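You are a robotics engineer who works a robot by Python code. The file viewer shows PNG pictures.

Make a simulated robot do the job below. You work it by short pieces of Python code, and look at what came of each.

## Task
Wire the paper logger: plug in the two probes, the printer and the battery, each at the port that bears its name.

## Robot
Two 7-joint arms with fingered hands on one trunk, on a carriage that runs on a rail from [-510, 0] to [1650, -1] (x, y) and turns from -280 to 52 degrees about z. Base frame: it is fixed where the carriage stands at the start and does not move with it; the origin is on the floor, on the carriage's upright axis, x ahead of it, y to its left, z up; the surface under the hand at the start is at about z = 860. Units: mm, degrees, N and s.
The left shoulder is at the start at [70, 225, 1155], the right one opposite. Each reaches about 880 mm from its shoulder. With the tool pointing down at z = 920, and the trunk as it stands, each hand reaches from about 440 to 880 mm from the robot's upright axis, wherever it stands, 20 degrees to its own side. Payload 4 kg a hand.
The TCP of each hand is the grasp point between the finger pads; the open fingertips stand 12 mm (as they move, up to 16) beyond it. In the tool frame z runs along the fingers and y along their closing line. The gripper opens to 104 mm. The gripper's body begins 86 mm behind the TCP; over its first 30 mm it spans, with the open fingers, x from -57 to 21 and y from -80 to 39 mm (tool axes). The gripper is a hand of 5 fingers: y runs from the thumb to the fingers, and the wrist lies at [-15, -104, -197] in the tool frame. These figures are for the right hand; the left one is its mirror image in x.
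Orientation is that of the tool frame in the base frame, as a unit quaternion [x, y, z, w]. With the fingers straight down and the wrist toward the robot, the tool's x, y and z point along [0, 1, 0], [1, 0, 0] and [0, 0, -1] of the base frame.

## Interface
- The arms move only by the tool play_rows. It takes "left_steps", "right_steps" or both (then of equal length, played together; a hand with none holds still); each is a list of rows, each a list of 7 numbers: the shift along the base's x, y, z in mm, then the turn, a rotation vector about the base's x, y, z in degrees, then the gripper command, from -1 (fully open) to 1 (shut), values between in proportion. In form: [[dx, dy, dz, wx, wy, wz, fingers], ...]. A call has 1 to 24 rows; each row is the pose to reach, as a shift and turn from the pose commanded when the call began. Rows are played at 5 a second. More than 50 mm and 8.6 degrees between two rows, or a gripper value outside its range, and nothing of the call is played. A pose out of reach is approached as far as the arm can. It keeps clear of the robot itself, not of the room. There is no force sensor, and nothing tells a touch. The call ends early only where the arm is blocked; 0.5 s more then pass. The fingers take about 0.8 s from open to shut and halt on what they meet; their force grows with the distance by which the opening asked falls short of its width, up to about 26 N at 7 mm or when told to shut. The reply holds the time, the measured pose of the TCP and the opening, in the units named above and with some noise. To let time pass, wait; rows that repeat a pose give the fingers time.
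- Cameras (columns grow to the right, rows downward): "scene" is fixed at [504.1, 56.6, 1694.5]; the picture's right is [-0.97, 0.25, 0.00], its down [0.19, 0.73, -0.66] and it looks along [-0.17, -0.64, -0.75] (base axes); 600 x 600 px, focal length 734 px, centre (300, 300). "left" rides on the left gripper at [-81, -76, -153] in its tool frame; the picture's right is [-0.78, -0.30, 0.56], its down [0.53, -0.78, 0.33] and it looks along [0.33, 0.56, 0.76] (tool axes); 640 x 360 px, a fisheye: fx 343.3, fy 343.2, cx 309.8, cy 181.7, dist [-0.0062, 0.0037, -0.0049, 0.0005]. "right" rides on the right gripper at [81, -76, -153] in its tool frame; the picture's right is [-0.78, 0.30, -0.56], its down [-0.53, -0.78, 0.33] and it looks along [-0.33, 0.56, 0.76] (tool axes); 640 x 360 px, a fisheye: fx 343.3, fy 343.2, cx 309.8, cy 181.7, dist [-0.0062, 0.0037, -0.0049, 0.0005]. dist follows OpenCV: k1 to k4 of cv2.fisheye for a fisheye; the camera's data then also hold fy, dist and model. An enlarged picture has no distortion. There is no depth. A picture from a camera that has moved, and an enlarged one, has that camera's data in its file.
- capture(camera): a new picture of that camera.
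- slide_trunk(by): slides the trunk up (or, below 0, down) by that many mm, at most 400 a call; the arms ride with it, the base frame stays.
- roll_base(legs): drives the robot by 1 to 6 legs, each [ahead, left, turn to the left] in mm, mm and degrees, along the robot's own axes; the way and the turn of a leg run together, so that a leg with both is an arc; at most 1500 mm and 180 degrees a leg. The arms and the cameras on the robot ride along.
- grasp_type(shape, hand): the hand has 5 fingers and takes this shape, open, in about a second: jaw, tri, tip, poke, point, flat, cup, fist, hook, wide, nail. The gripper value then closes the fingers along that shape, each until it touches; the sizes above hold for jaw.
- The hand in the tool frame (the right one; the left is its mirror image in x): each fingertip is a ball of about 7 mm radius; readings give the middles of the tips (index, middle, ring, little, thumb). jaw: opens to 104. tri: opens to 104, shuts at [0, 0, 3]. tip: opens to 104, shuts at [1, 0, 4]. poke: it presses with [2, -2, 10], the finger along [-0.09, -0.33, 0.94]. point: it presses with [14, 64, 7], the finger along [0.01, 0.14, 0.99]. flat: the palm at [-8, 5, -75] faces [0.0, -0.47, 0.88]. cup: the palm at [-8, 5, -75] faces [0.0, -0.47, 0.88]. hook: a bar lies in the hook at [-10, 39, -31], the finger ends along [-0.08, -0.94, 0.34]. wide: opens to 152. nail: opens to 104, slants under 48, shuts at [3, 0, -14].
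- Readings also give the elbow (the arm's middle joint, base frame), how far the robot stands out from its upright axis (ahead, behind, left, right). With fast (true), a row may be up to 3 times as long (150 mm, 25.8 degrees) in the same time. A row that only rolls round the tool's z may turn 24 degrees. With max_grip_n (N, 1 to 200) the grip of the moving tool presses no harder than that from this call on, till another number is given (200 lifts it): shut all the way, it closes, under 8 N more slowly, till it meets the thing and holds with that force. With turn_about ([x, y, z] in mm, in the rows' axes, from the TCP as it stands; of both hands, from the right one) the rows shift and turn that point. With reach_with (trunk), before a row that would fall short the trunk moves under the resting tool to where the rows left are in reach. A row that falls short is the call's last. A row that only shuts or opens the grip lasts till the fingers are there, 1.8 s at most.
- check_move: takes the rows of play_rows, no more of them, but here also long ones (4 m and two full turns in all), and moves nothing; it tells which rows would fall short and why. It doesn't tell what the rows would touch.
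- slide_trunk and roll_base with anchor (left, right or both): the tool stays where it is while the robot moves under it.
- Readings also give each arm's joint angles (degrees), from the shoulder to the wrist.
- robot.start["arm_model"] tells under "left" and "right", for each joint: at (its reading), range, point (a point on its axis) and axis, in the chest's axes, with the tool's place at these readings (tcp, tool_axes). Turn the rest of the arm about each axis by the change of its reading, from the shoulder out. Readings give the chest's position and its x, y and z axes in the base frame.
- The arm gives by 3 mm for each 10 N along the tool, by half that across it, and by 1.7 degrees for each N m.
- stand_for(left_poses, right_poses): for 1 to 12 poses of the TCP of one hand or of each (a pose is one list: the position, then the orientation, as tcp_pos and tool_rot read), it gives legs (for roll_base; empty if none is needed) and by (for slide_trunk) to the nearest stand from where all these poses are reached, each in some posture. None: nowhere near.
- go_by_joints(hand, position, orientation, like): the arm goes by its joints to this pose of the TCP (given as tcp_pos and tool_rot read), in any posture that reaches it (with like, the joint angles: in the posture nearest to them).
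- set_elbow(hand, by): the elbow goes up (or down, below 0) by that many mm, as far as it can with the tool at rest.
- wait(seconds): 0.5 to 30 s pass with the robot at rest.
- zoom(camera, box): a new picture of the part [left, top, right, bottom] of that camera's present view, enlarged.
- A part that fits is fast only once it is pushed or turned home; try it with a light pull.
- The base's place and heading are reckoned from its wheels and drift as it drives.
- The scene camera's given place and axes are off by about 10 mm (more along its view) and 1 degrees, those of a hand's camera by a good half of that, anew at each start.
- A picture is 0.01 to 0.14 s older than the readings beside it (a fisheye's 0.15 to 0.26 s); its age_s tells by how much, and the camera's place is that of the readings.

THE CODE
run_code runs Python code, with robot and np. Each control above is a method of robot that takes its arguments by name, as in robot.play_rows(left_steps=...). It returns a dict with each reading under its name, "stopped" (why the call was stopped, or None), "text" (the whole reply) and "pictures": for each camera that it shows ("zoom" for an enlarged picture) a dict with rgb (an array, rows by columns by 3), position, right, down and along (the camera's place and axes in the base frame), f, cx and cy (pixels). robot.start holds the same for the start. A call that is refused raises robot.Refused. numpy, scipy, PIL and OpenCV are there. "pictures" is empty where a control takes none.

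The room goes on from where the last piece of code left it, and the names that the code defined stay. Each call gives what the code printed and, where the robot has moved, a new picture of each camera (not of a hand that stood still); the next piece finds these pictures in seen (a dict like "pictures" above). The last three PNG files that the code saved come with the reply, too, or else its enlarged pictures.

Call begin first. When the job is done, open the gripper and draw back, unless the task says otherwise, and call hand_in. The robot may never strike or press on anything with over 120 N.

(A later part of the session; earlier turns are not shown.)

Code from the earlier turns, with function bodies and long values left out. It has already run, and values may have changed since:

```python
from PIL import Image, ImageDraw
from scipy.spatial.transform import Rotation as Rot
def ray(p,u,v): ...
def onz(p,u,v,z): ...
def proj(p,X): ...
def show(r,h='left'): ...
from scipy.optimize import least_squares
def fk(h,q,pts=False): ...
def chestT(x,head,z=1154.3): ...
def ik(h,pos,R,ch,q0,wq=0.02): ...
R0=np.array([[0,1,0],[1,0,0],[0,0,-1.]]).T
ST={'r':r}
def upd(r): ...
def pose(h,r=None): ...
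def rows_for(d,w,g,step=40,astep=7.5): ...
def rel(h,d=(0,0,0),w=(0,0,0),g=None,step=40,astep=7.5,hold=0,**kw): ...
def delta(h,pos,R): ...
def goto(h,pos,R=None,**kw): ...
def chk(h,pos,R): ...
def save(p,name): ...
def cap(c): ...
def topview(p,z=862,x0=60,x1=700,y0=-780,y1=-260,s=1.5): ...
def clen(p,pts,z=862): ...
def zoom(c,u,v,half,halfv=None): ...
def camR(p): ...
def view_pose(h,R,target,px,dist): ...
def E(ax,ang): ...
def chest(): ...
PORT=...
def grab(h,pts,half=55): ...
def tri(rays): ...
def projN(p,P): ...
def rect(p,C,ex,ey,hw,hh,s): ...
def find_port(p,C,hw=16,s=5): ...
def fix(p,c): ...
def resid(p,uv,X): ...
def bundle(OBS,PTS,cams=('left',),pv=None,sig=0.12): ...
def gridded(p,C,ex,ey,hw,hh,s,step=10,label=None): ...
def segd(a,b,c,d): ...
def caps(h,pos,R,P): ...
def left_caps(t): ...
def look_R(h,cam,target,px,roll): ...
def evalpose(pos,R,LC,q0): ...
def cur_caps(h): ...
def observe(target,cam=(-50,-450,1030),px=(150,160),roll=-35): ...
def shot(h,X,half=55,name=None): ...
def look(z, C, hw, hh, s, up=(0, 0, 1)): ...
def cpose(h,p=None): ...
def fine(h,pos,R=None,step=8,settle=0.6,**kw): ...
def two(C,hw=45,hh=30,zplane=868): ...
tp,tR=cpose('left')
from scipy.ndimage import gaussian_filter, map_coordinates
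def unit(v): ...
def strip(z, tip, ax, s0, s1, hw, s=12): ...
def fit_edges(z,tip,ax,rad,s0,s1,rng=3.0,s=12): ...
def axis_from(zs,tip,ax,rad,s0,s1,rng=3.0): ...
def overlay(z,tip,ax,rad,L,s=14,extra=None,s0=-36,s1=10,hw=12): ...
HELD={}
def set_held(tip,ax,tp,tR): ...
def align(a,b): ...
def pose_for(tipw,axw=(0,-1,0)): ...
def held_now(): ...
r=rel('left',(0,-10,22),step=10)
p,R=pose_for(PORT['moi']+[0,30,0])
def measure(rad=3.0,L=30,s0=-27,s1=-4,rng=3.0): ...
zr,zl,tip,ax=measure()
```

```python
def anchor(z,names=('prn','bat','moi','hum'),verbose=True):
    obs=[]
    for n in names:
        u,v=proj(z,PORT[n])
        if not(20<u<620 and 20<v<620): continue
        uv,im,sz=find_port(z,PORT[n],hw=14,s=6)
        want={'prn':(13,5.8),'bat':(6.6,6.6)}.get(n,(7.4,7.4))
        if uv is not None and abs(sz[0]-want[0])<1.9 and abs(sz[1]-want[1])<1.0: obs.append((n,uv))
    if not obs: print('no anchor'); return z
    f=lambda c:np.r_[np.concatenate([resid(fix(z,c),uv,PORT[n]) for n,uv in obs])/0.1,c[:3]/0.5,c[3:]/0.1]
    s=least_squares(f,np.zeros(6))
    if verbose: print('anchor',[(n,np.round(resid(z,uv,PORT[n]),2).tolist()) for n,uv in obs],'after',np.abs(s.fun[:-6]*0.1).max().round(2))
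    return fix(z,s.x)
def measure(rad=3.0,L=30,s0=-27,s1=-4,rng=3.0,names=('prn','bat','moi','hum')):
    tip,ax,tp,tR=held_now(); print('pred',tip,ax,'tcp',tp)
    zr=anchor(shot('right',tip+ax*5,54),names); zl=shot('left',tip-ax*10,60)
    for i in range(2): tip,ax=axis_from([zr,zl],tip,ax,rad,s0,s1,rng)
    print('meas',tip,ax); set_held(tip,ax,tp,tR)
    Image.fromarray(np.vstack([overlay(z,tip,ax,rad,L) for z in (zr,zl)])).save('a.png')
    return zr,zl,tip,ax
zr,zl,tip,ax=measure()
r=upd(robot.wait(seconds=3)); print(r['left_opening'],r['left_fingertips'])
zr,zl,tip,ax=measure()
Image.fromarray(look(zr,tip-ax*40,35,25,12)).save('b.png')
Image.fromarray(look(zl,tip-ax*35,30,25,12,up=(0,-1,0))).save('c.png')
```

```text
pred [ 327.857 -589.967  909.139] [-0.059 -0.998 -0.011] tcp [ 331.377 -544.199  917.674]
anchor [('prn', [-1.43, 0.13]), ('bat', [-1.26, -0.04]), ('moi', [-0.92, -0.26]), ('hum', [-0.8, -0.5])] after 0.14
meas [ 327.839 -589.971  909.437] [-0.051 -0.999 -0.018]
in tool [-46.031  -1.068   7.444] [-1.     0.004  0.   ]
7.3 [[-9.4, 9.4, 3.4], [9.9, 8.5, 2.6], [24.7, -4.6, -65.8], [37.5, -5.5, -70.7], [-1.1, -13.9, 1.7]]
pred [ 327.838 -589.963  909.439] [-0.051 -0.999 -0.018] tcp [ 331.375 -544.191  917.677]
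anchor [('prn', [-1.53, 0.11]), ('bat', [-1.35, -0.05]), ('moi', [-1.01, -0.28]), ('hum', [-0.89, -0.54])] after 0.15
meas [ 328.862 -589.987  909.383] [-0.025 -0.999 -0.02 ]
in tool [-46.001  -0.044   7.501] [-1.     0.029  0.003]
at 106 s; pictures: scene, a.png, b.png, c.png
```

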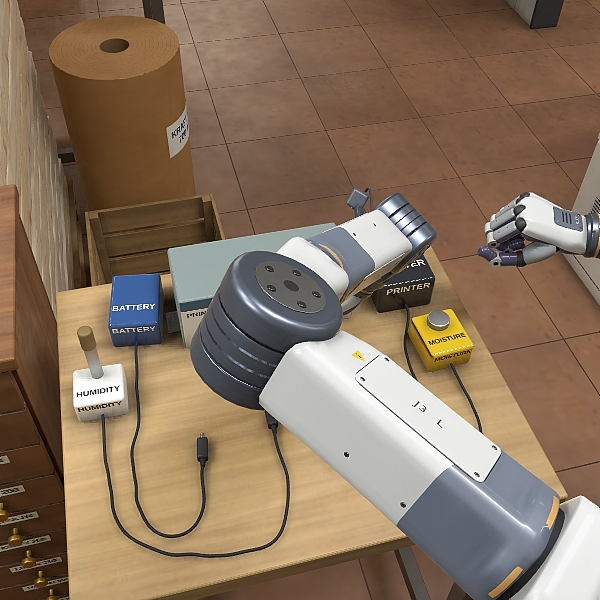

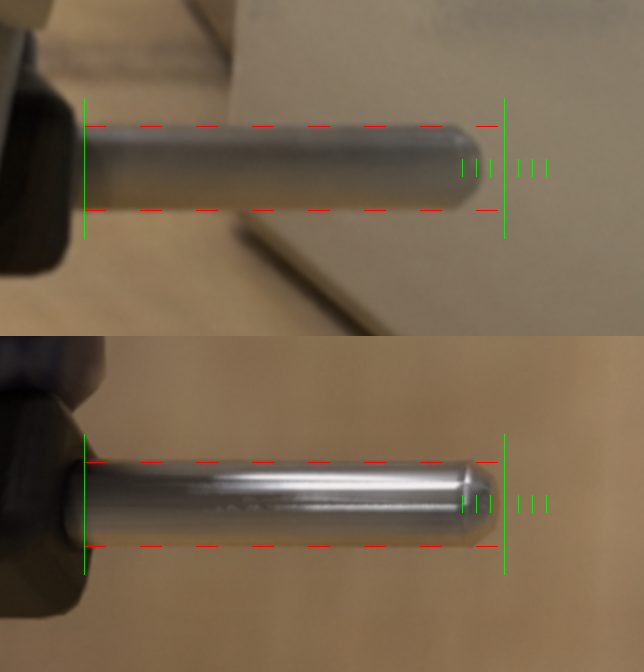

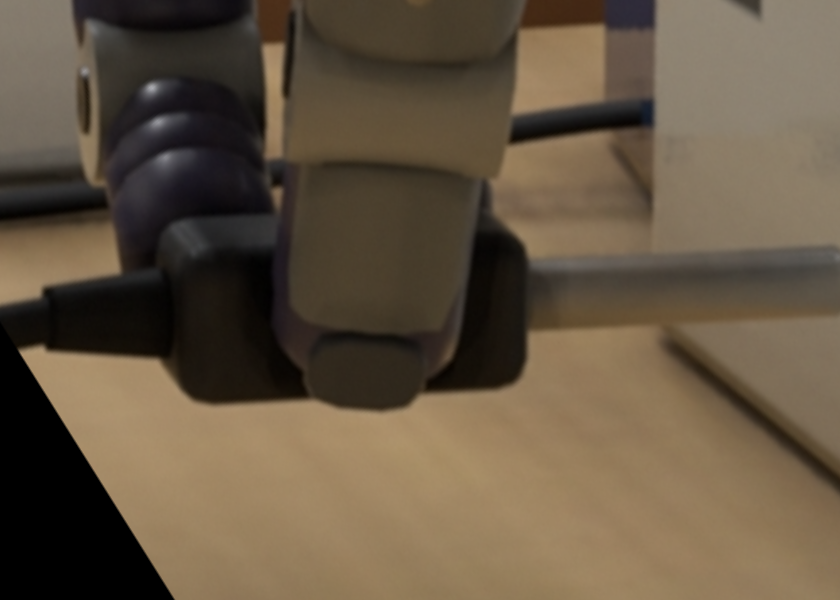

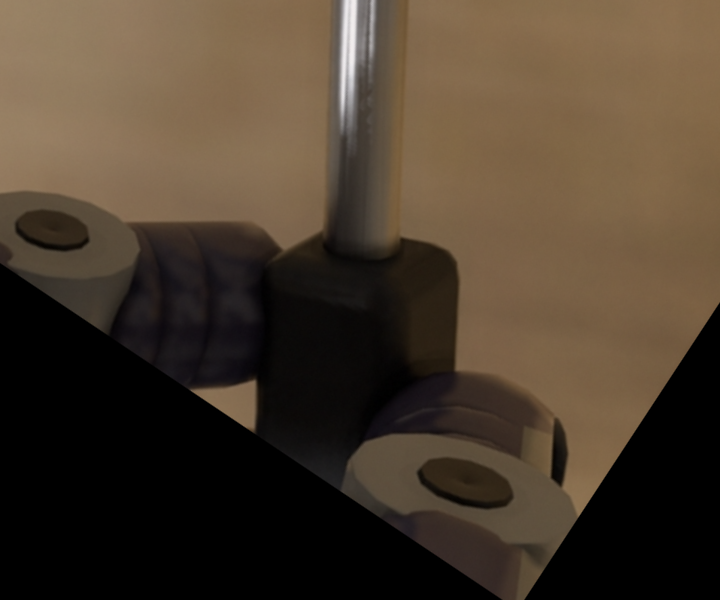

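```python
HELD['tip']=HELD['tip']-HELD['ax']*1.0
p,R=pose_for(PORT['moi']+[0,4,0]); fine('left',p,R,step=10,settle=0.5)
def measure(rad=3.0,L=30,sr=(-27,-4),sl=(-27,-4),rng=3.0,names=('prn','bat','moi','hum'),port=None):
    tip,ax,tp,tR=held_now(); print('pred',tip,ax,'tcp',tp)
    zr=anchor(shot('right',tip+ax*0,54),names); zl=shot('left',tip-ax*10,60)
    for i in range(2):
        N=[];b=[]
        for z,(s0,s1) in ((zr,sr),(zl,sl)):
            A,B=fit_edges(z,tip,ax,rad,s0,s1,rng); o=z['position']; n=unit(np.cross(A-o,B-o)); N.append(n); b.append(n@o)
        N=np.array(N); a2=np.linalg.svd(N)[2][-1]; a2*=np.sign(a2@ax)
        tip=np.linalg.lstsq(np.vstack([N,a2]),np.r_[b,a2@tip],rcond=None)[0]; ax=a2
    print('meas',tip,ax); set_held(tip,ax,tp,tR)
    if port:
        hit=tip+ax*(PORT[port][1]-tip[1])/ax[1]; print('axis meets face off port by',hit-PORT[port],'gap',tip[1]-PORT[port][1])
    Image.fromarray(np.vstack([overlay(z,tip,ax,rad,L,s1=14) for z in (zr,zl)])).save('a.png')
    return zr,zl,tip,ax
zr,zl,tip,ax=measure(sl=(-28,-15),names=('prn','bat','hum'),port='moi')
```

```text
at [ 330.502 -570.515  914.548] err [-1.087  0.383 -3.119] [ 0.201  0.031 -0.364] open 7.1
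pred [ 328.823 -615.481  907.024] [-0.006 -1.    -0.004] tcp [ 330.502 -570.515  914.548]
anchor [('bat', [-1.34, -0.21]), ('hum', [-0.88, -0.64])] after 0.15
meas [ 325.387 -615.204  908.949] [-0.056 -0.998  0.011]
in tool [-44.846  -3.518   5.576] [-1.    -0.02  -0.011]
axis meets face off port by [-5.075  0.    -1.301] gap 4.696076325633953
at 107 s; pictures: scene, left, a.png
```

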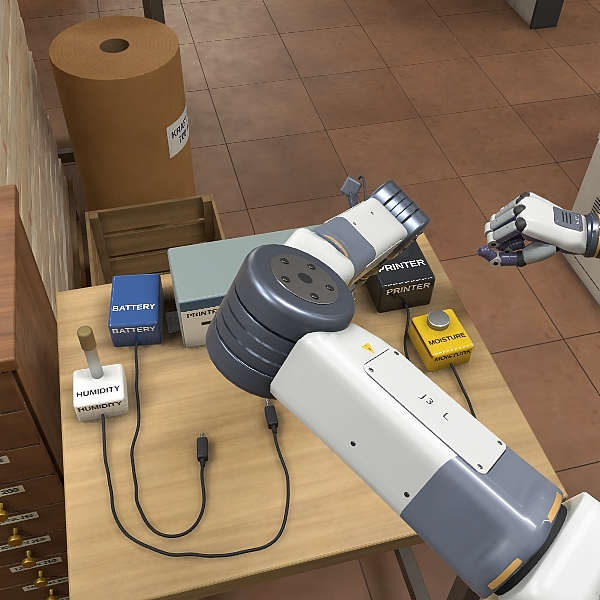

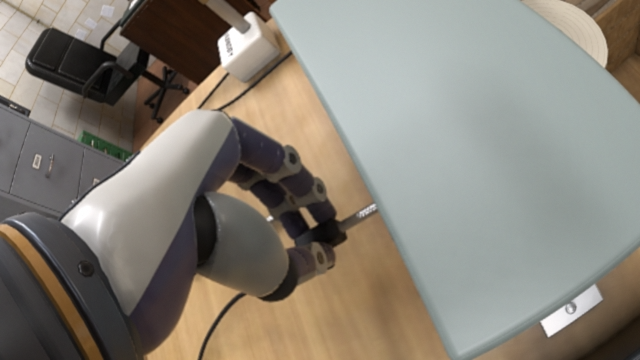

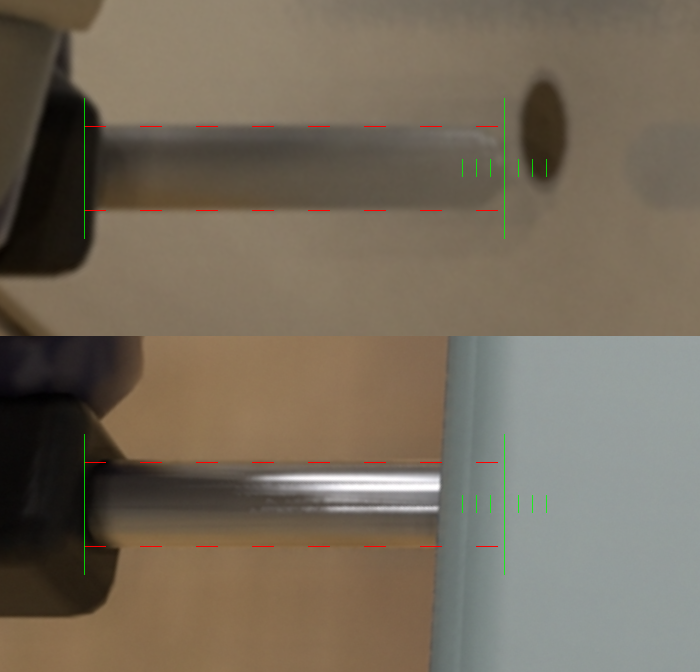

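```python
import io,contextlib
def quiet(f,*a,**k):
    with contextlib.redirect_stdout(io.StringIO()): return f(*a,**k)
for i in range(6):
    r=upd(robot.wait(seconds=0.5))
    zr,zl,tip,ax=quiet(measure,sl=(-28,-15),names=('prn','bat','hum'),port='moi')
    print(r['time_s'],r['left_opening'],tip,ax,HELD['tip'],cpose('left')[0],r['left_tcp_pos'])
print(r['left_fingertips'])
```

```text
107.8 6.4 [ 321.832 -614.541  909.629] [-0.13  -0.991  0.027] [-44.422  -7.083   4.897] [ 330.497 -570.403  914.552] [331.3, -568.6, 914.0]
108.3 6.2 [ 321.467 -614.474  909.757] [-0.139 -0.99   0.03 ] [-44.373  -7.547   4.869] [ 330.589 -570.4    914.649] [331.3, -568.6, 914.1]
108.9 6.5 [ 328.245 -614.785  908.811] [ 0.03  -1.     0.003] [-44.452  -0.761   5.812] [ 330.62  -570.396  914.567] [331.3, -568.6, 914.1]
110.2 7.4 [ 335.457 -613.37   907.291] [ 0.167 -0.98   0.112] [-42.759   6.491   7.327] [ 330.594 -570.398  914.653] [331.3, -568.6, 914.1]
111.2 5.9 [ 327.11  -615.021  909.693] [ 0.218 -0.974 -0.062] [-44.72   -1.889   4.929] [ 330.582 -570.399  914.646] [331.3, -568.6, 914.1]
111.9 6.1 [ 320.365 -613.879  910.167] [-0.225 -0.974  0.039] [-43.829  -8.679   4.367] [ 330.6  -570.39  914.56] [331.4, -568.6, 914.1]
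[[-7.9, 8.1, 3.9], [7.8, 9.2, 4.1], [24.7, -4.6, -65.8], [37.5, -5.5, -70.7], [2.7, -10.7, 1.7]]
at 112 s; pictures: scene, a.png
```

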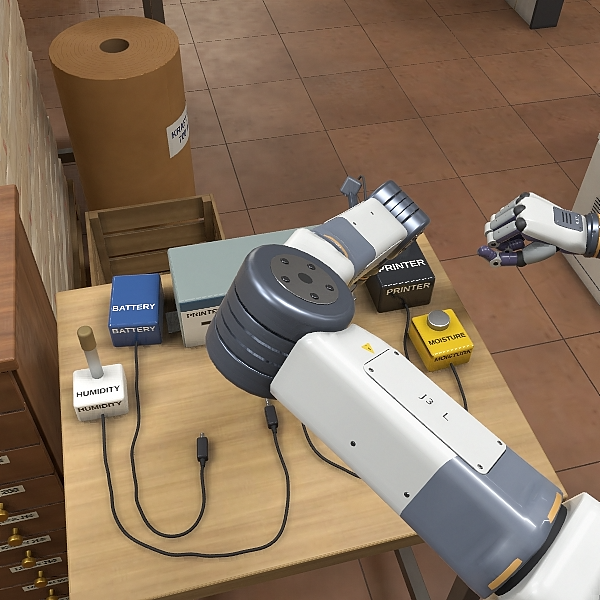

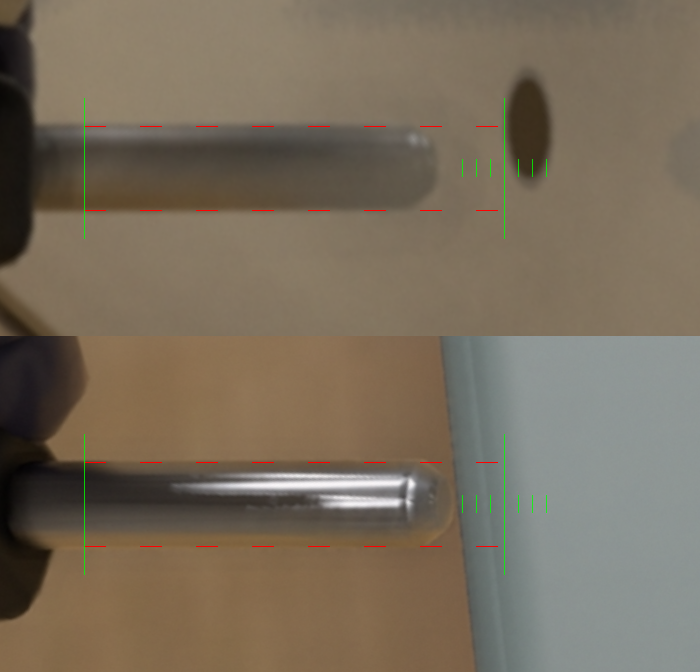

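```python
r=rel('left',(0,25,-12),step=14,max_grip_n=8); print(r['left_opening'],r['left_fingertips'])
ims=[]
for i in range(4):
    r=upd(robot.wait(seconds=0.5)); print(r['time_s'],r['left_opening'],r['left_fingertips'])
    tp,tR=cpose('left'); C=tp+tR@np.array([-12,0,5]); zl=shot('left',C,60); zr=shot('right',C,54)
    ims.append(np.vstack([look(zl,C,25,35,7,up=(0,-1,0)),look(zr,C,35,20,5)]))
Image.fromarray(np.hstack(ims)).save('a.png')
```

```text
9.3 [[-8.0, 10.4, 3.1], [8.4, 8.7, 2.8], [24.7, -4.6, -65.8], [37.5, -5.5, -70.7], [-2.0, -13.1, 2.4]]
113.4 9.3 [[-7.9, 9.9, 4.0], [8.4, 8.7, 2.8], [24.7, -4.6, -65.8], [37.5, -5.5, -70.7], [-1.1, -13.4, 2.1]]
113.9 9.7 [[-7.9, 9.9, 4.0], [8.4, 8.7, 2.8], [24.7, -4.6, -65.8], [37.5, -5.5, -70.7], [-1.1, -13.4, 2.1]]
114.4 9.8 [[-7.9, 9.9, 4.0], [8.4, 8.7, 2.8], [24.7, -4.6, -65.8], [37.5, -5.5, -70.7], [-1.1, -13.4, 2.1]]
114.9 9.8 [[-7.9, 9.9, 4.0], [8.4, 8.7, 2.8], [24.7, -4.6, -65.8], [37.5, -5.5, -70.7], [-1.1, -13.4, 2.1]]
at 115 s; pictures: scene, left, a.png
```

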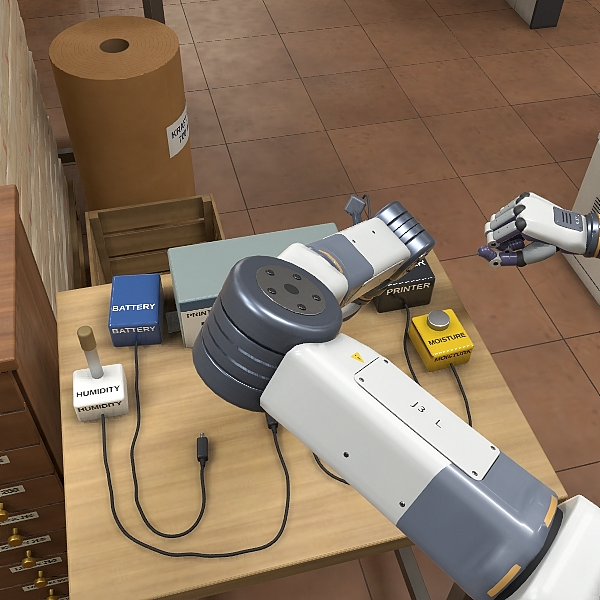

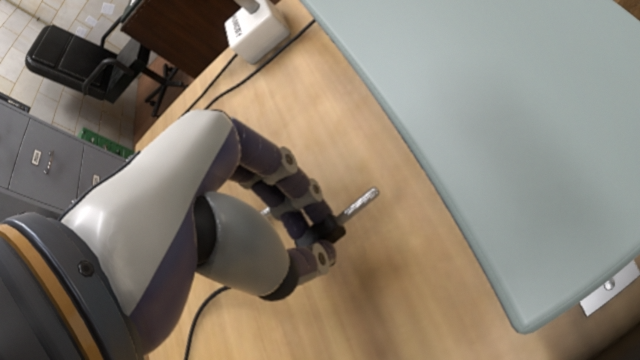

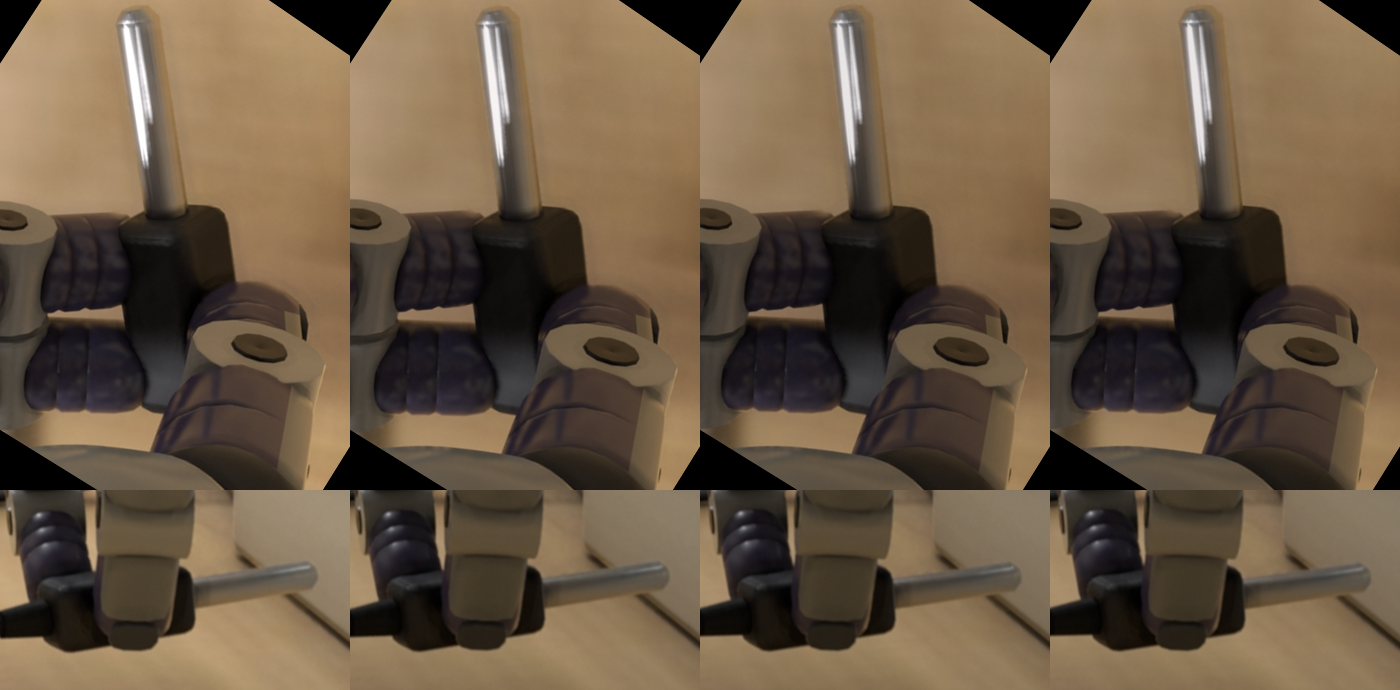

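```python
HELD['tip']=np.array([-45,5,4.5]); HELD['ax']=unit([-1,0.14,-0.04])
zr,zl,tip,ax=measure(rng=4)
for i in range(4):
    r=upd(robot.wait(seconds=1.0))
    zr,zl,tip,ax=quiet(measure)
    print(r['time_s'],r['left_opening'],tip,ax,HELD['tip'])
```

```text
pred [ 334.292 -590.575  898.779] [ 0.104 -0.994  0.039] tcp [ 330.87  -545.431  903.319]
anchor [('prn', [-1.59, 0.11]), ('bat', [-1.43, -0.04]), ('moi', [-1.07, -0.32]), ('hum', [-0.95, -0.58])] after 0.16
meas [ 334.709 -590.547  897.601] [ 0.114 -0.993  0.012]
in tool [-44.958   5.419   5.677] [-0.989  0.148 -0.013]
115.9 9.5 [ 332.338 -590.646  898.41 ] [ 0.054 -0.998  0.032] [-45.16    2.961   4.873]
116.9 9.5 [ 332.343 -590.651  898.411] [ 0.054 -0.998  0.032] [-45.158   2.96    4.872]
117.9 8.5 [ 332.885 -590.628  898.128] [ 0.066 -0.997  0.028] [-45.114   3.499   5.156]
118.9 8.5 [ 333.261 -590.593  898.12 ] [ 0.075 -0.997  0.03 ] [-45.072   3.882   5.16 ]
at 119 s; pictures: scene, a.png
```

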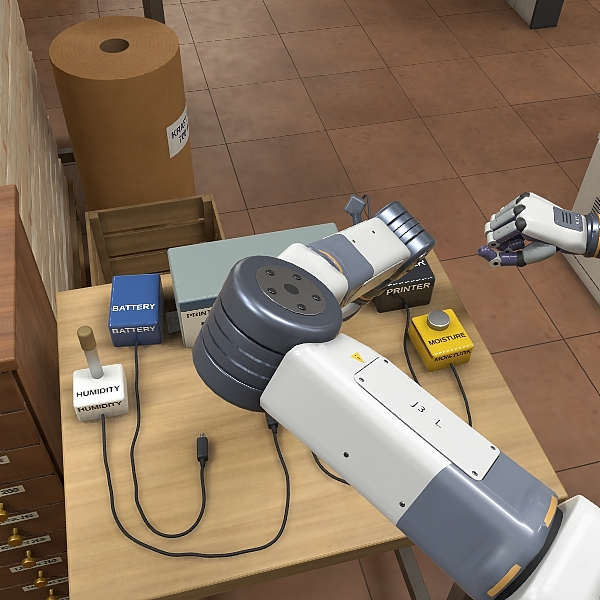

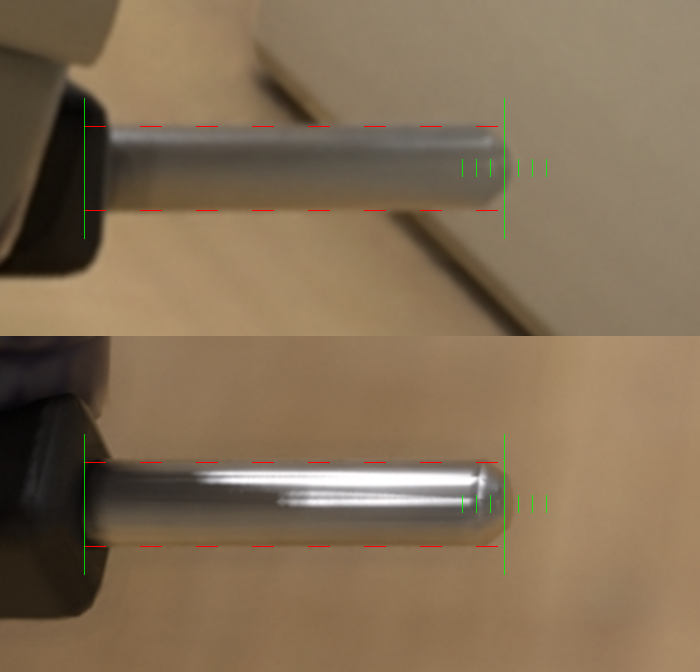

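```python
tip,ax,tp,tR=held_now()
p,R=pose_for((332,-575,869.0)); print(p)
fine('left',p,R,step=8,settle=0.5)
r=rel('left',g=0.55,hold=2,max_grip_n=200); print(r['left_opening'],r['left_fingertips'])
upd(robot.wait(seconds=0.5))
tp,tR=cpose('left'); print(tp)
zr,zl=two(np.array([332,-545,868.]))
```

```text
[ 333.067 -529.954  875.552]
at [ 334.924 -531.943  876.56 ] err [ 1.857 -1.989  1.007] [-0.399 -0.332  0.224] open 8.5
25.4 [[-9.0, 19.0, 4.0], [9.3, 19.0, 2.5], [24.7, -6.7, -55.7], [36.5, -7.6, -64.3], [0.2, -19.6, 3.7]]
[ 334.819 -531.95   876.753]
at 123 s; pictures: scene, left, a.png, b.png
```

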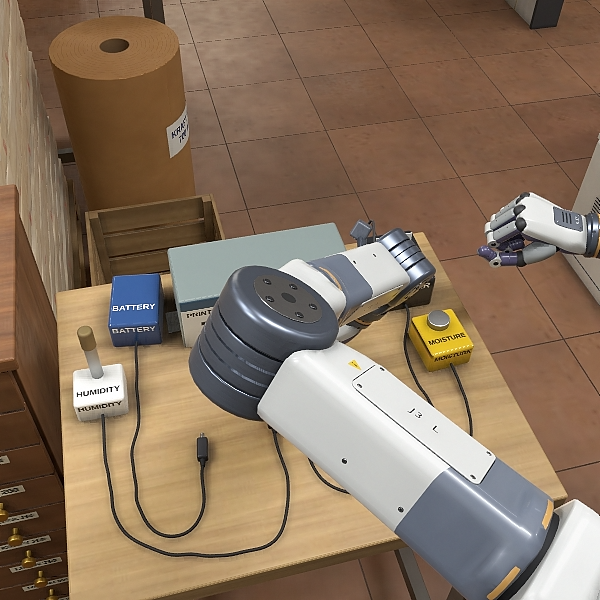

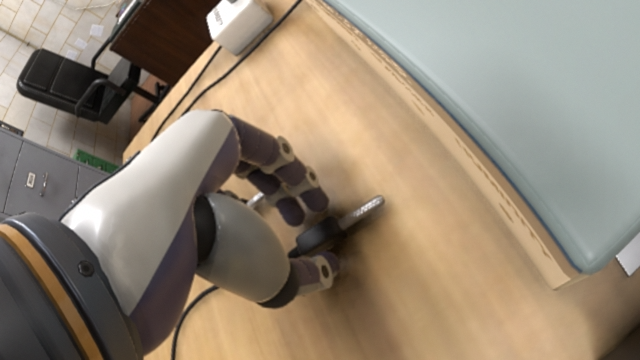

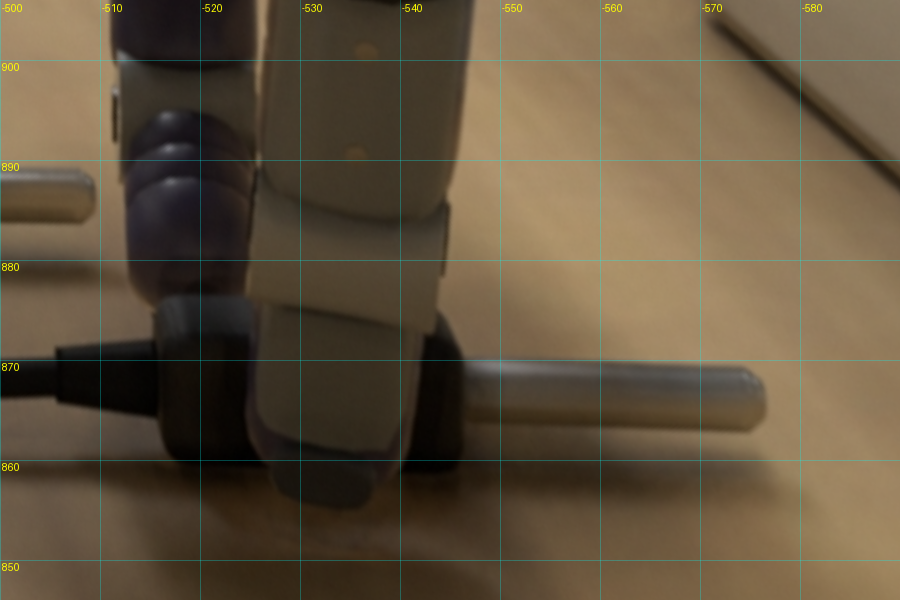

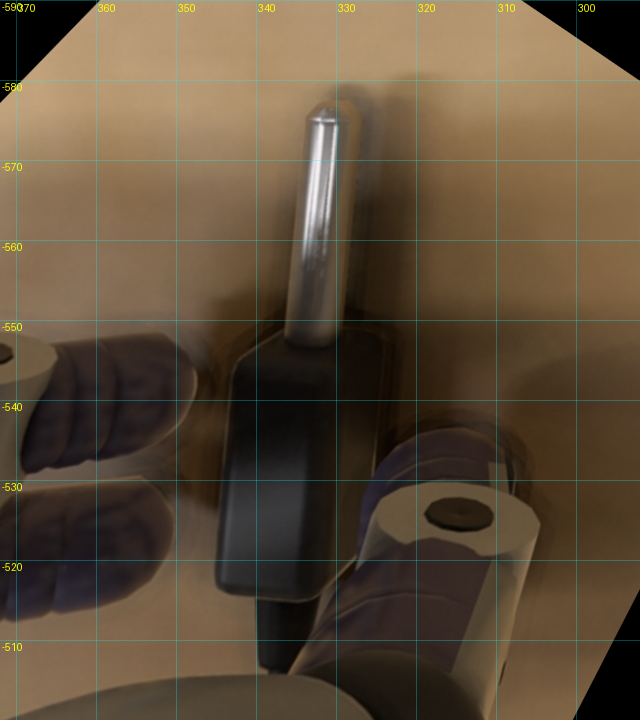

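```python
r=rel('left',(-0.2,1.2,-3.0),(0,0,1.5),hold=1)
r=rel('left',g=0.81,hold=3); print(r['left_opening'],r['left_fingertips'])
r=rel('left',(0,0,15),step=6); print(r['left_opening'],r['left_fingertips'])
HELD['tip']=np.array([-47,-1,5.5]); HELD['ax']=unit([-1,0,0])
zr,zl,tip,ax=measure(rng=4,names=())
for i in range(6):
    r=upd(robot.wait(seconds=1.0))
    zr,zl,tip,ax=quiet(measure,names=())
    print(r['time_s'],r['left_opening'],tip,ax,HELD['tip'])
print(r['left_fingertips'])
```

```text
11.8 [[-7.9, 11.7, 3.8], [9.1, 11.3, 3.0], [25.5, -5.4, -65.2], [35.8, -7.3, -69.9], [0.7, -13.0, 3.6]]
12.5 [[-9.7, 10.2, 4.0], [9.1, 11.3, 3.0], [25.1, -4.2, -65.5], [37.5, -5.0, -70.8], [0.1, -13.0, 1.3]]
pred [ 328.206 -576.955  880.918] [-0.081 -0.996 -0.024] tcp [ 332.967 -530.334  887.552]
no anchor
meas [ 329.573 -577.056  880.266] [-0.081 -0.997 -0.015]
in tool [-47.006   0.367   6.159] [-1.     0.    -0.009]
127.7 12.3 [ 328.622 -576.819  882.378] [-0.083 -0.997 -0.   ] [-46.954  -0.568   3.653]
128.7 12.3 [ 328.711 -576.818  882.5  ] [-0.086 -0.996  0.005] [-46.951  -0.579   3.631]
129.7 12.3 [ 328.708 -576.813  882.499] [-0.086 -0.996  0.005] [-46.949  -0.578   3.631]
130.7 12.3 [ 328.702 -576.809  882.495] [-0.086 -0.996  0.005] [-46.946  -0.578   3.632]
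131.7 12.4 [ 329.095 -576.829  881.798] [-0.074 -0.997 -0.008] [-46.95   -0.195   4.334]
132.7 10.3 [ 329.005 -576.808  881.037] [-0.077 -0.997 -0.021] [-46.953  -0.294   5.096]
[[-9.3, 12.3, 4.1], [7.6, 11.2, 5.0], [25.1, -4.2, -65.5], [37.5, -5.0, -70.8], [-0.3, -12.8, 2.9]]
at 133 s; pictures: scene, left, a.png
```

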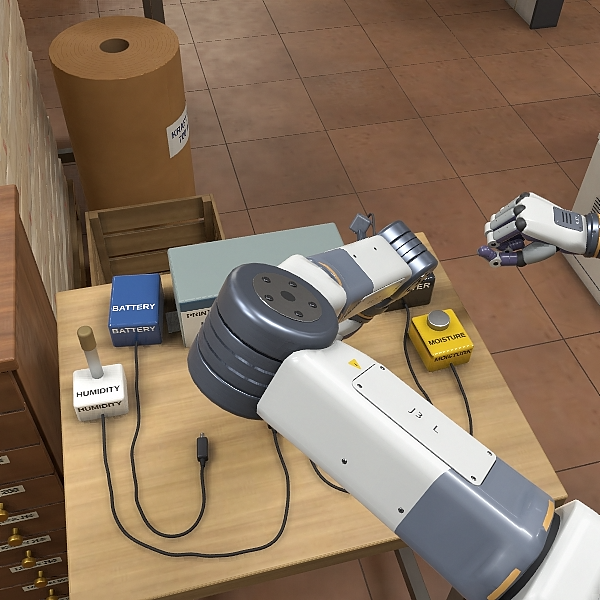

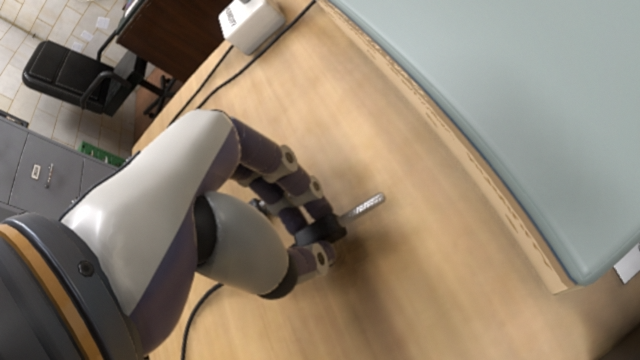

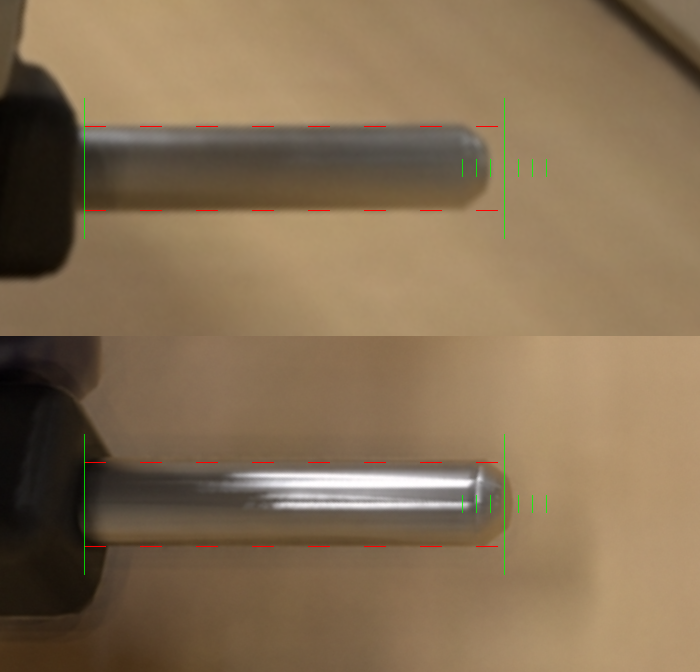

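```python
p,R=pose_for(PORT['moi']+[0,20,0]); fine('left',p,R,step=10,settle=0.5)
zr,zl,tip,ax=measure(sl=(-28,-6),names=('prn','bat','hum'),port='moi')
def correct(tip,ax,port,gap,turn=True,settle=0.5,step=6):
    tp,tR=cpose('left'); A=align(ax,np.array([0,-1.,0])) if turn else np.eye(3)
    new=PORT[port]+np.array([0,gap,0])-A@(tip-tp)
    r=rel('left',new-tp,np.degrees(Rot.from_matrix(A).as_rotvec()),step=step,astep=3)
    if settle: r=upd(robot.wait(seconds=settle))
    print('moved',new-tp,'open',r['left_opening'],'t',r['time_s'])
correct(tip,ax,'moi',5)
zr,zl,tip,ax=measure(sl=(-28,-13),names=('prn','bat','hum'),port='moi')
correct(tip,ax,'moi',3.5,turn=False)
zr,zl,tip,ax=measure(sl=(-28,-14),names=('prn','bat','hum'),port='moi')
```

```text
at [ 329.106 -552.789  915.906] err [-1.538  0.178  0.346] [0.237 0.05  0.185] open 11.8
pred [ 328.814 -599.701  910.455] [ 0.003 -1.    -0.004] tcp [ 329.115 -552.788  915.911]
anchor [('prn', [-1.57, 0.1]), ('bat', [-1.36, -0.14]), ('hum', [-0.93, -0.6])] after 0.17
meas [ 327.358 -599.599  912.457] [-0.016 -0.999  0.033]
in tool [-46.836  -1.752   3.097] [-0.999 -0.016 -0.041]
axis meets face off port by [-3.157  0.     2.824] gap 20.30111203046613
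moved [  2.116 -15.418  -0.619] open 10.3 t 136.3
pred [ 331.73  -614.245  910.912] [ 0.001 -1.    -0.001] tcp [ 332.717 -567.553  915.929]
anchor [('bat', [-1.3, -0.19]), ('hum', [-0.86, -0.63])] after 0.15
meas [ 332.993 -614.206  909.712] [ 0.021 -1.    -0.011]
in tool [-46.867  -0.489   4.297] [-1.     0.005 -0.03 ]
axis meets face off port by [ 2.913  0.    -0.648] gap 5.694283196152583
moved [-2.793 -2.194  0.588] open 9.8 t 137.6
pred [ 329.562 -615.606  909.826] [ 0.022 -1.    -0.009] tcp [ 329.283 -568.939  915.94 ]
anchor [('bat', [-1.31, -0.1]), ('hum', [-0.86, -0.51])] after 0.14
meas [ 329.576 -615.59   910.886] [ 0.021 -1.     0.023]
in tool [-46.81   -0.479   3.239] [-0.998  0.004 -0.062]
axis meets face off port by [-0.532  0.     0.687] gap 4.310454095946511
at 138 s; pictures: scene, left, a.png
```

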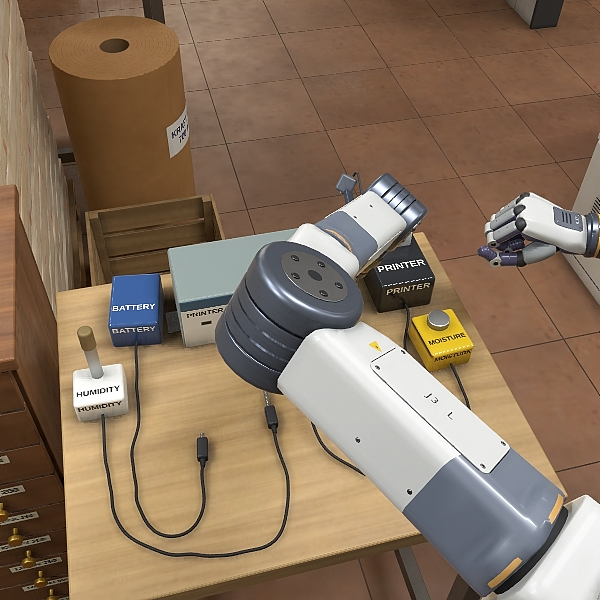

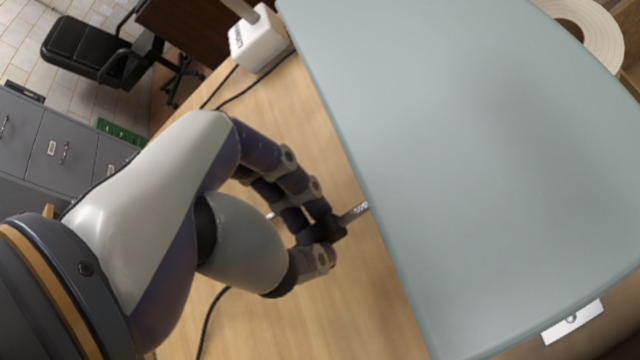

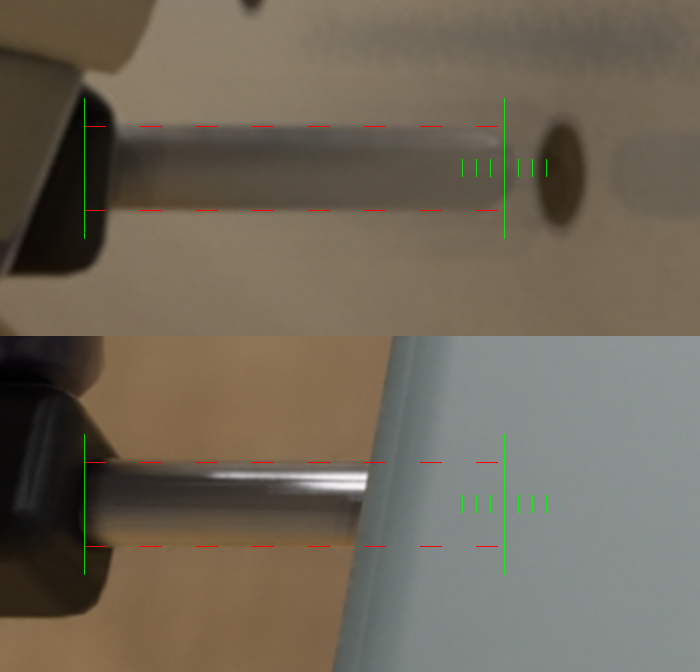

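```python
def side(port,name='a.png',dy=15,hw=40,hh=22,s=12):
    C=PORT[port]+np.array([0,dy,0]); zr=shot('right',C,54)
    im=look(zr,C,hw,hh,s)
    if name: Image.fromarray(im).save(name)
    return im
r=rel('left',(0.2,-9,-0.3),step=3); print(r['stopped'],r['left_opening'],cpose('left')[0])
side('moi');
```

```text
None 11.9 [ 330.894 -580.102  914.44 ]
at 139 s; pictures: scene, left, a.png
```

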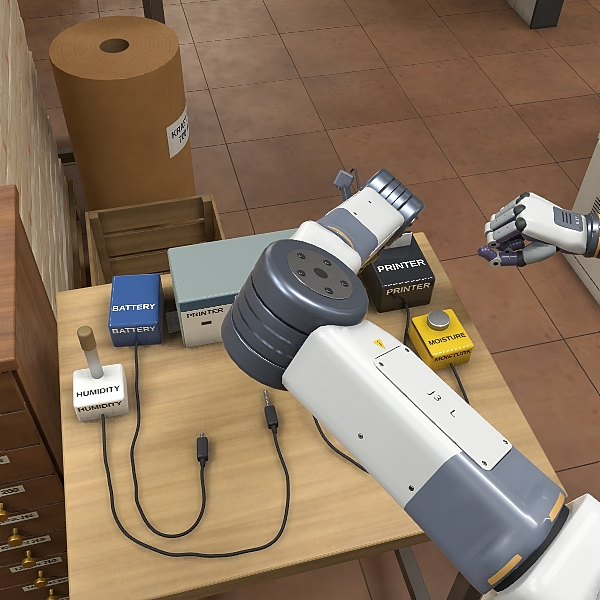

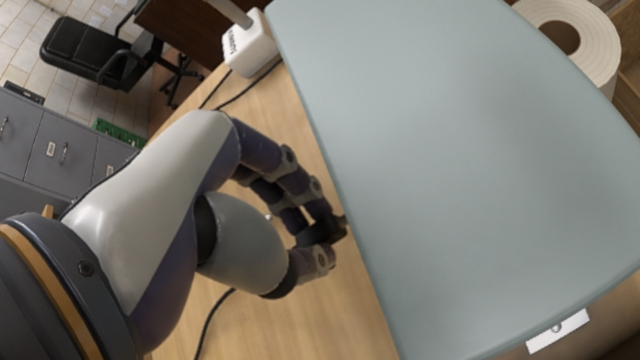

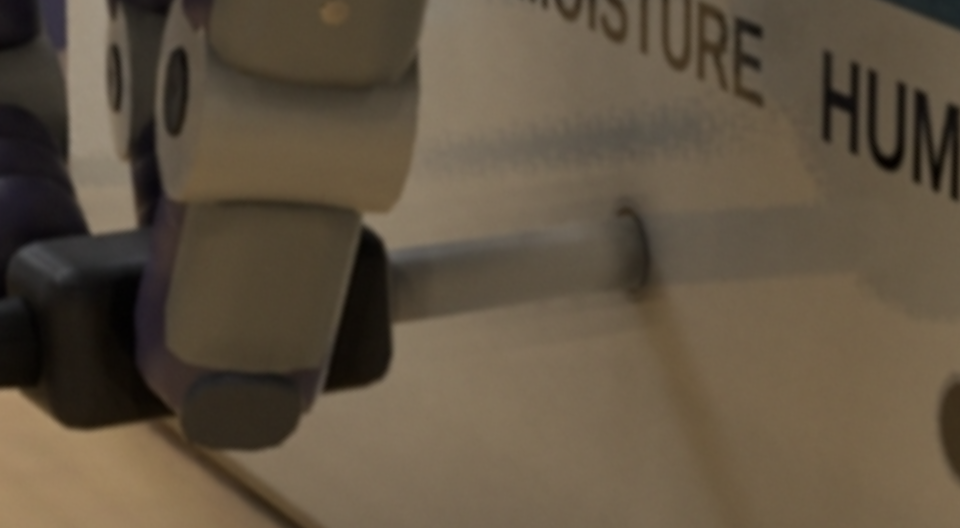

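```python
r=rel('left',(-0.4,-13,1.0),step=3); print(r['stopped'],r['left_opening'],cpose('left')[0],r['left_fingertips'])
side('moi');
```

```text
None 10.6 [ 330.227 -590.475  916.861] [[-8.7, 10.8, 3.8], [9.1, 10.4, 3.3], [25.3, -4.8, -62.1], [37.7, -7.3, -66.6], [0.1, -13.0, 3.2]]
at 140 s; pictures: scene, left, a.png
```

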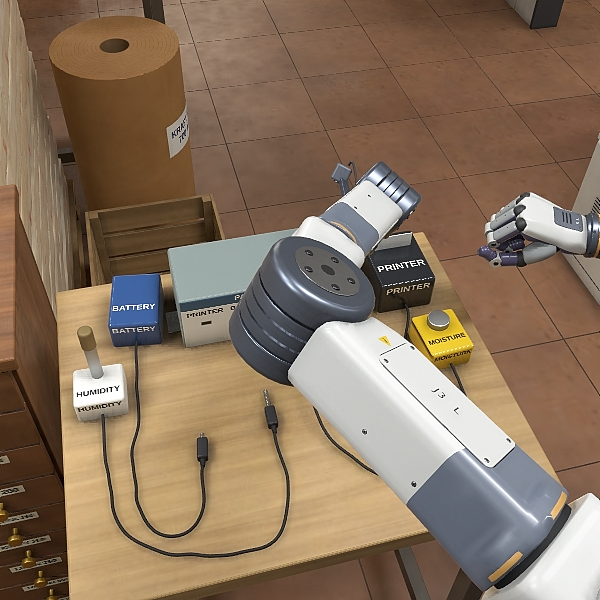

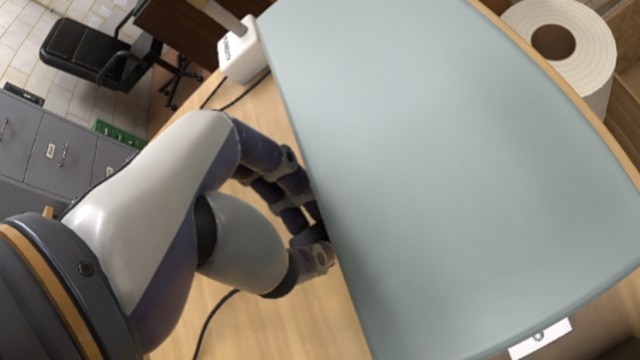

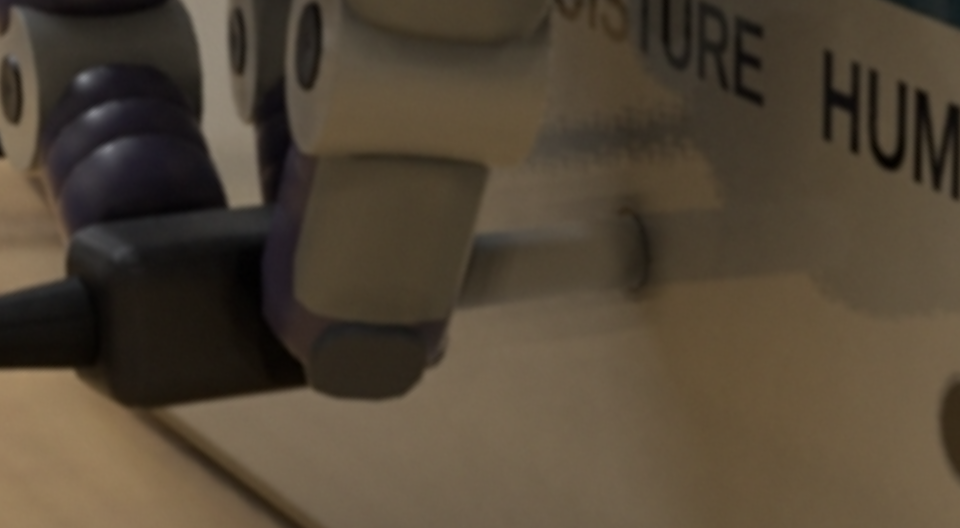

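```python
r=rel('left',g=0.6,hold=1)
r=rel('left',(0,7,-1.5),step=4,hold=1); print(r['stopped'],r['left_opening'],cpose('left')[0],r['left_fingertips'])
side('moi',dy=22);
```

```text
None 20.6 [ 330.251 -584.812  914.082] [[-9.3, 16.8, 4.1], [8.2, 16.9, 3.9], [25.3, -6.9, -54.8], [35.7, -8.4, -61.9], [-0.1, -17.7, 2.9]]
at 143 s; pictures: scene, left, a.png
```

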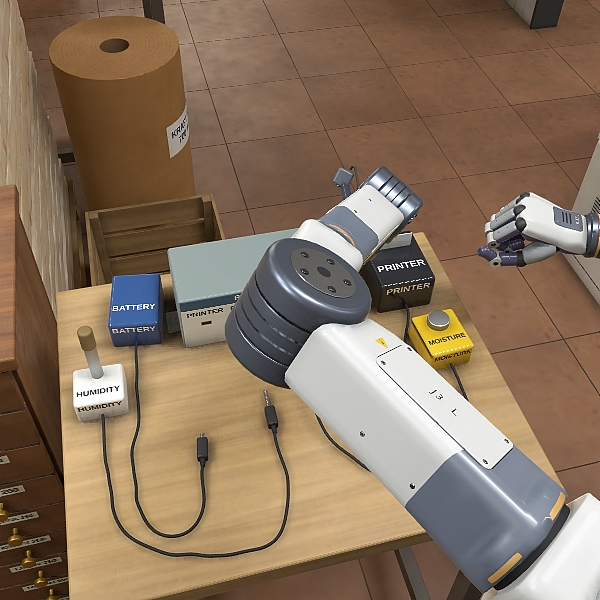

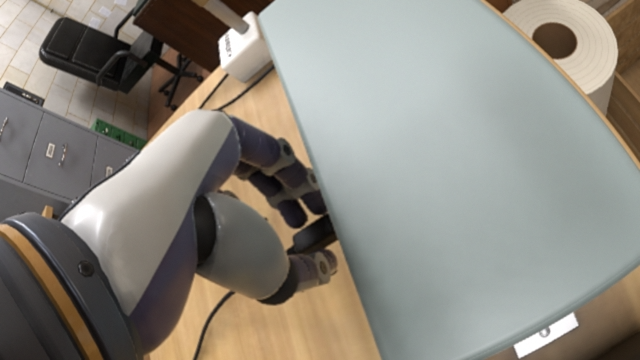

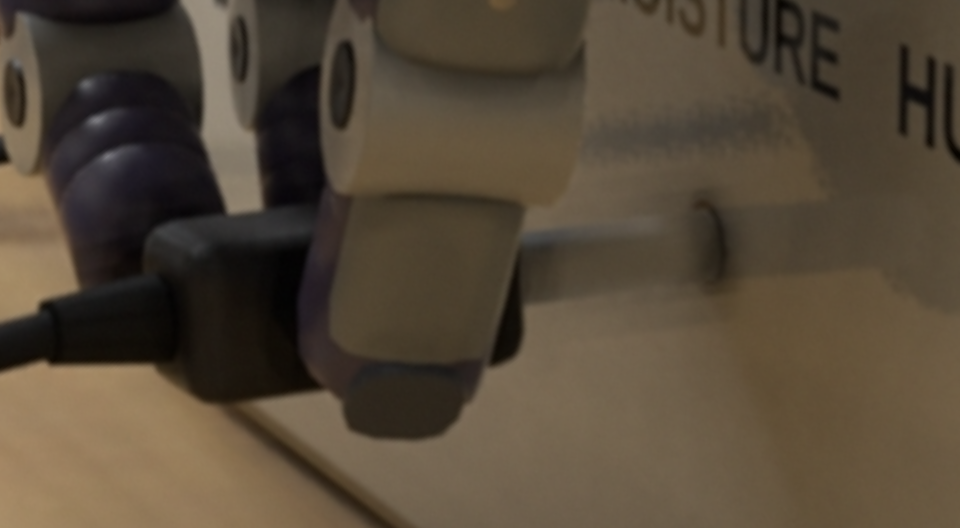

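```python
r=rel('left',(0,0,0.5),g=1,hold=2); print(r['left_opening'])
r=rel('left',(0,-12,0),step=3); print(r['stopped'],r['left_opening'],cpose('left')[0],r['left_fingertips'])
side('moi',dy=22);
```

```text
7.5
None 7.2 [ 330.259 -593.682  915.532] [[-8.0, 10.8, 4.2], [8.0, 12.3, 4.1], [24.7, -5.0, -64.9], [37.6, -5.8, -69.9], [0.5, -11.5, 2.0]]
at 146 s; pictures: scene, left, a.png
```

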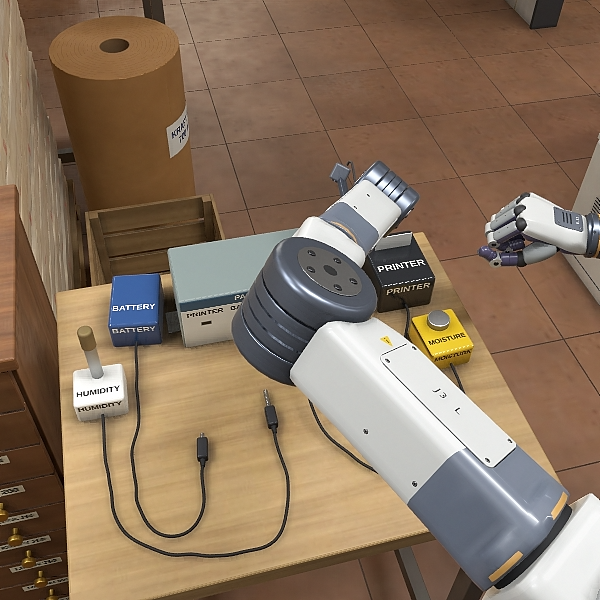

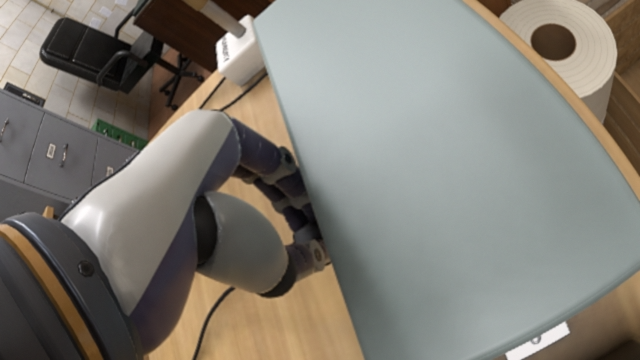

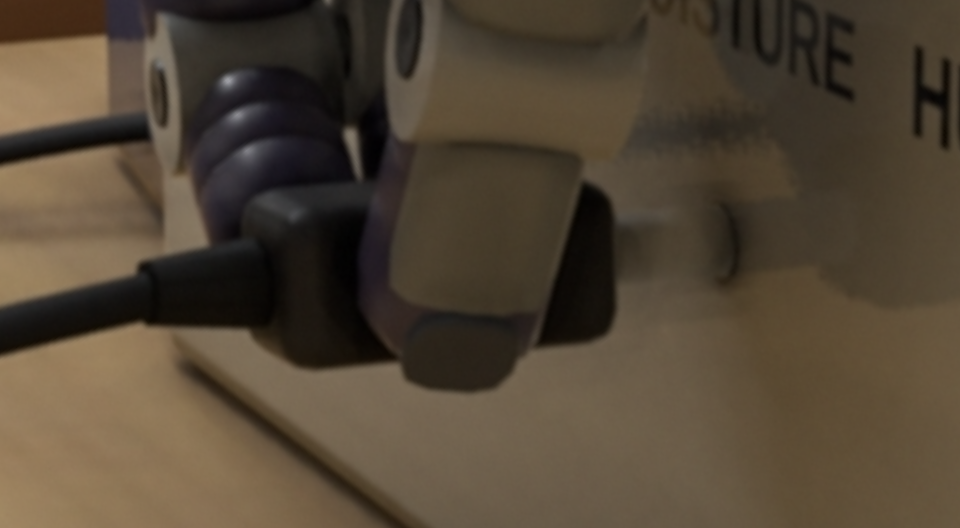

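```python
r=rel('left',(-0.3,-11,-1.0),step=3); print(r['stopped'],r['left_opening'],cpose('left')[0],r['left_fingertips'])
side('moi',dy=22);
```

```text
None 7.1 [ 330.534 -602.807  914.957] [[-8.0, 10.8, 4.2], [6.2, 11.5, 3.4], [24.7, -5.0, -64.9], [37.6, -5.8, -69.9], [1.2, -11.7, 1.8]]
at 147 s; pictures: scene, left, a.png
```

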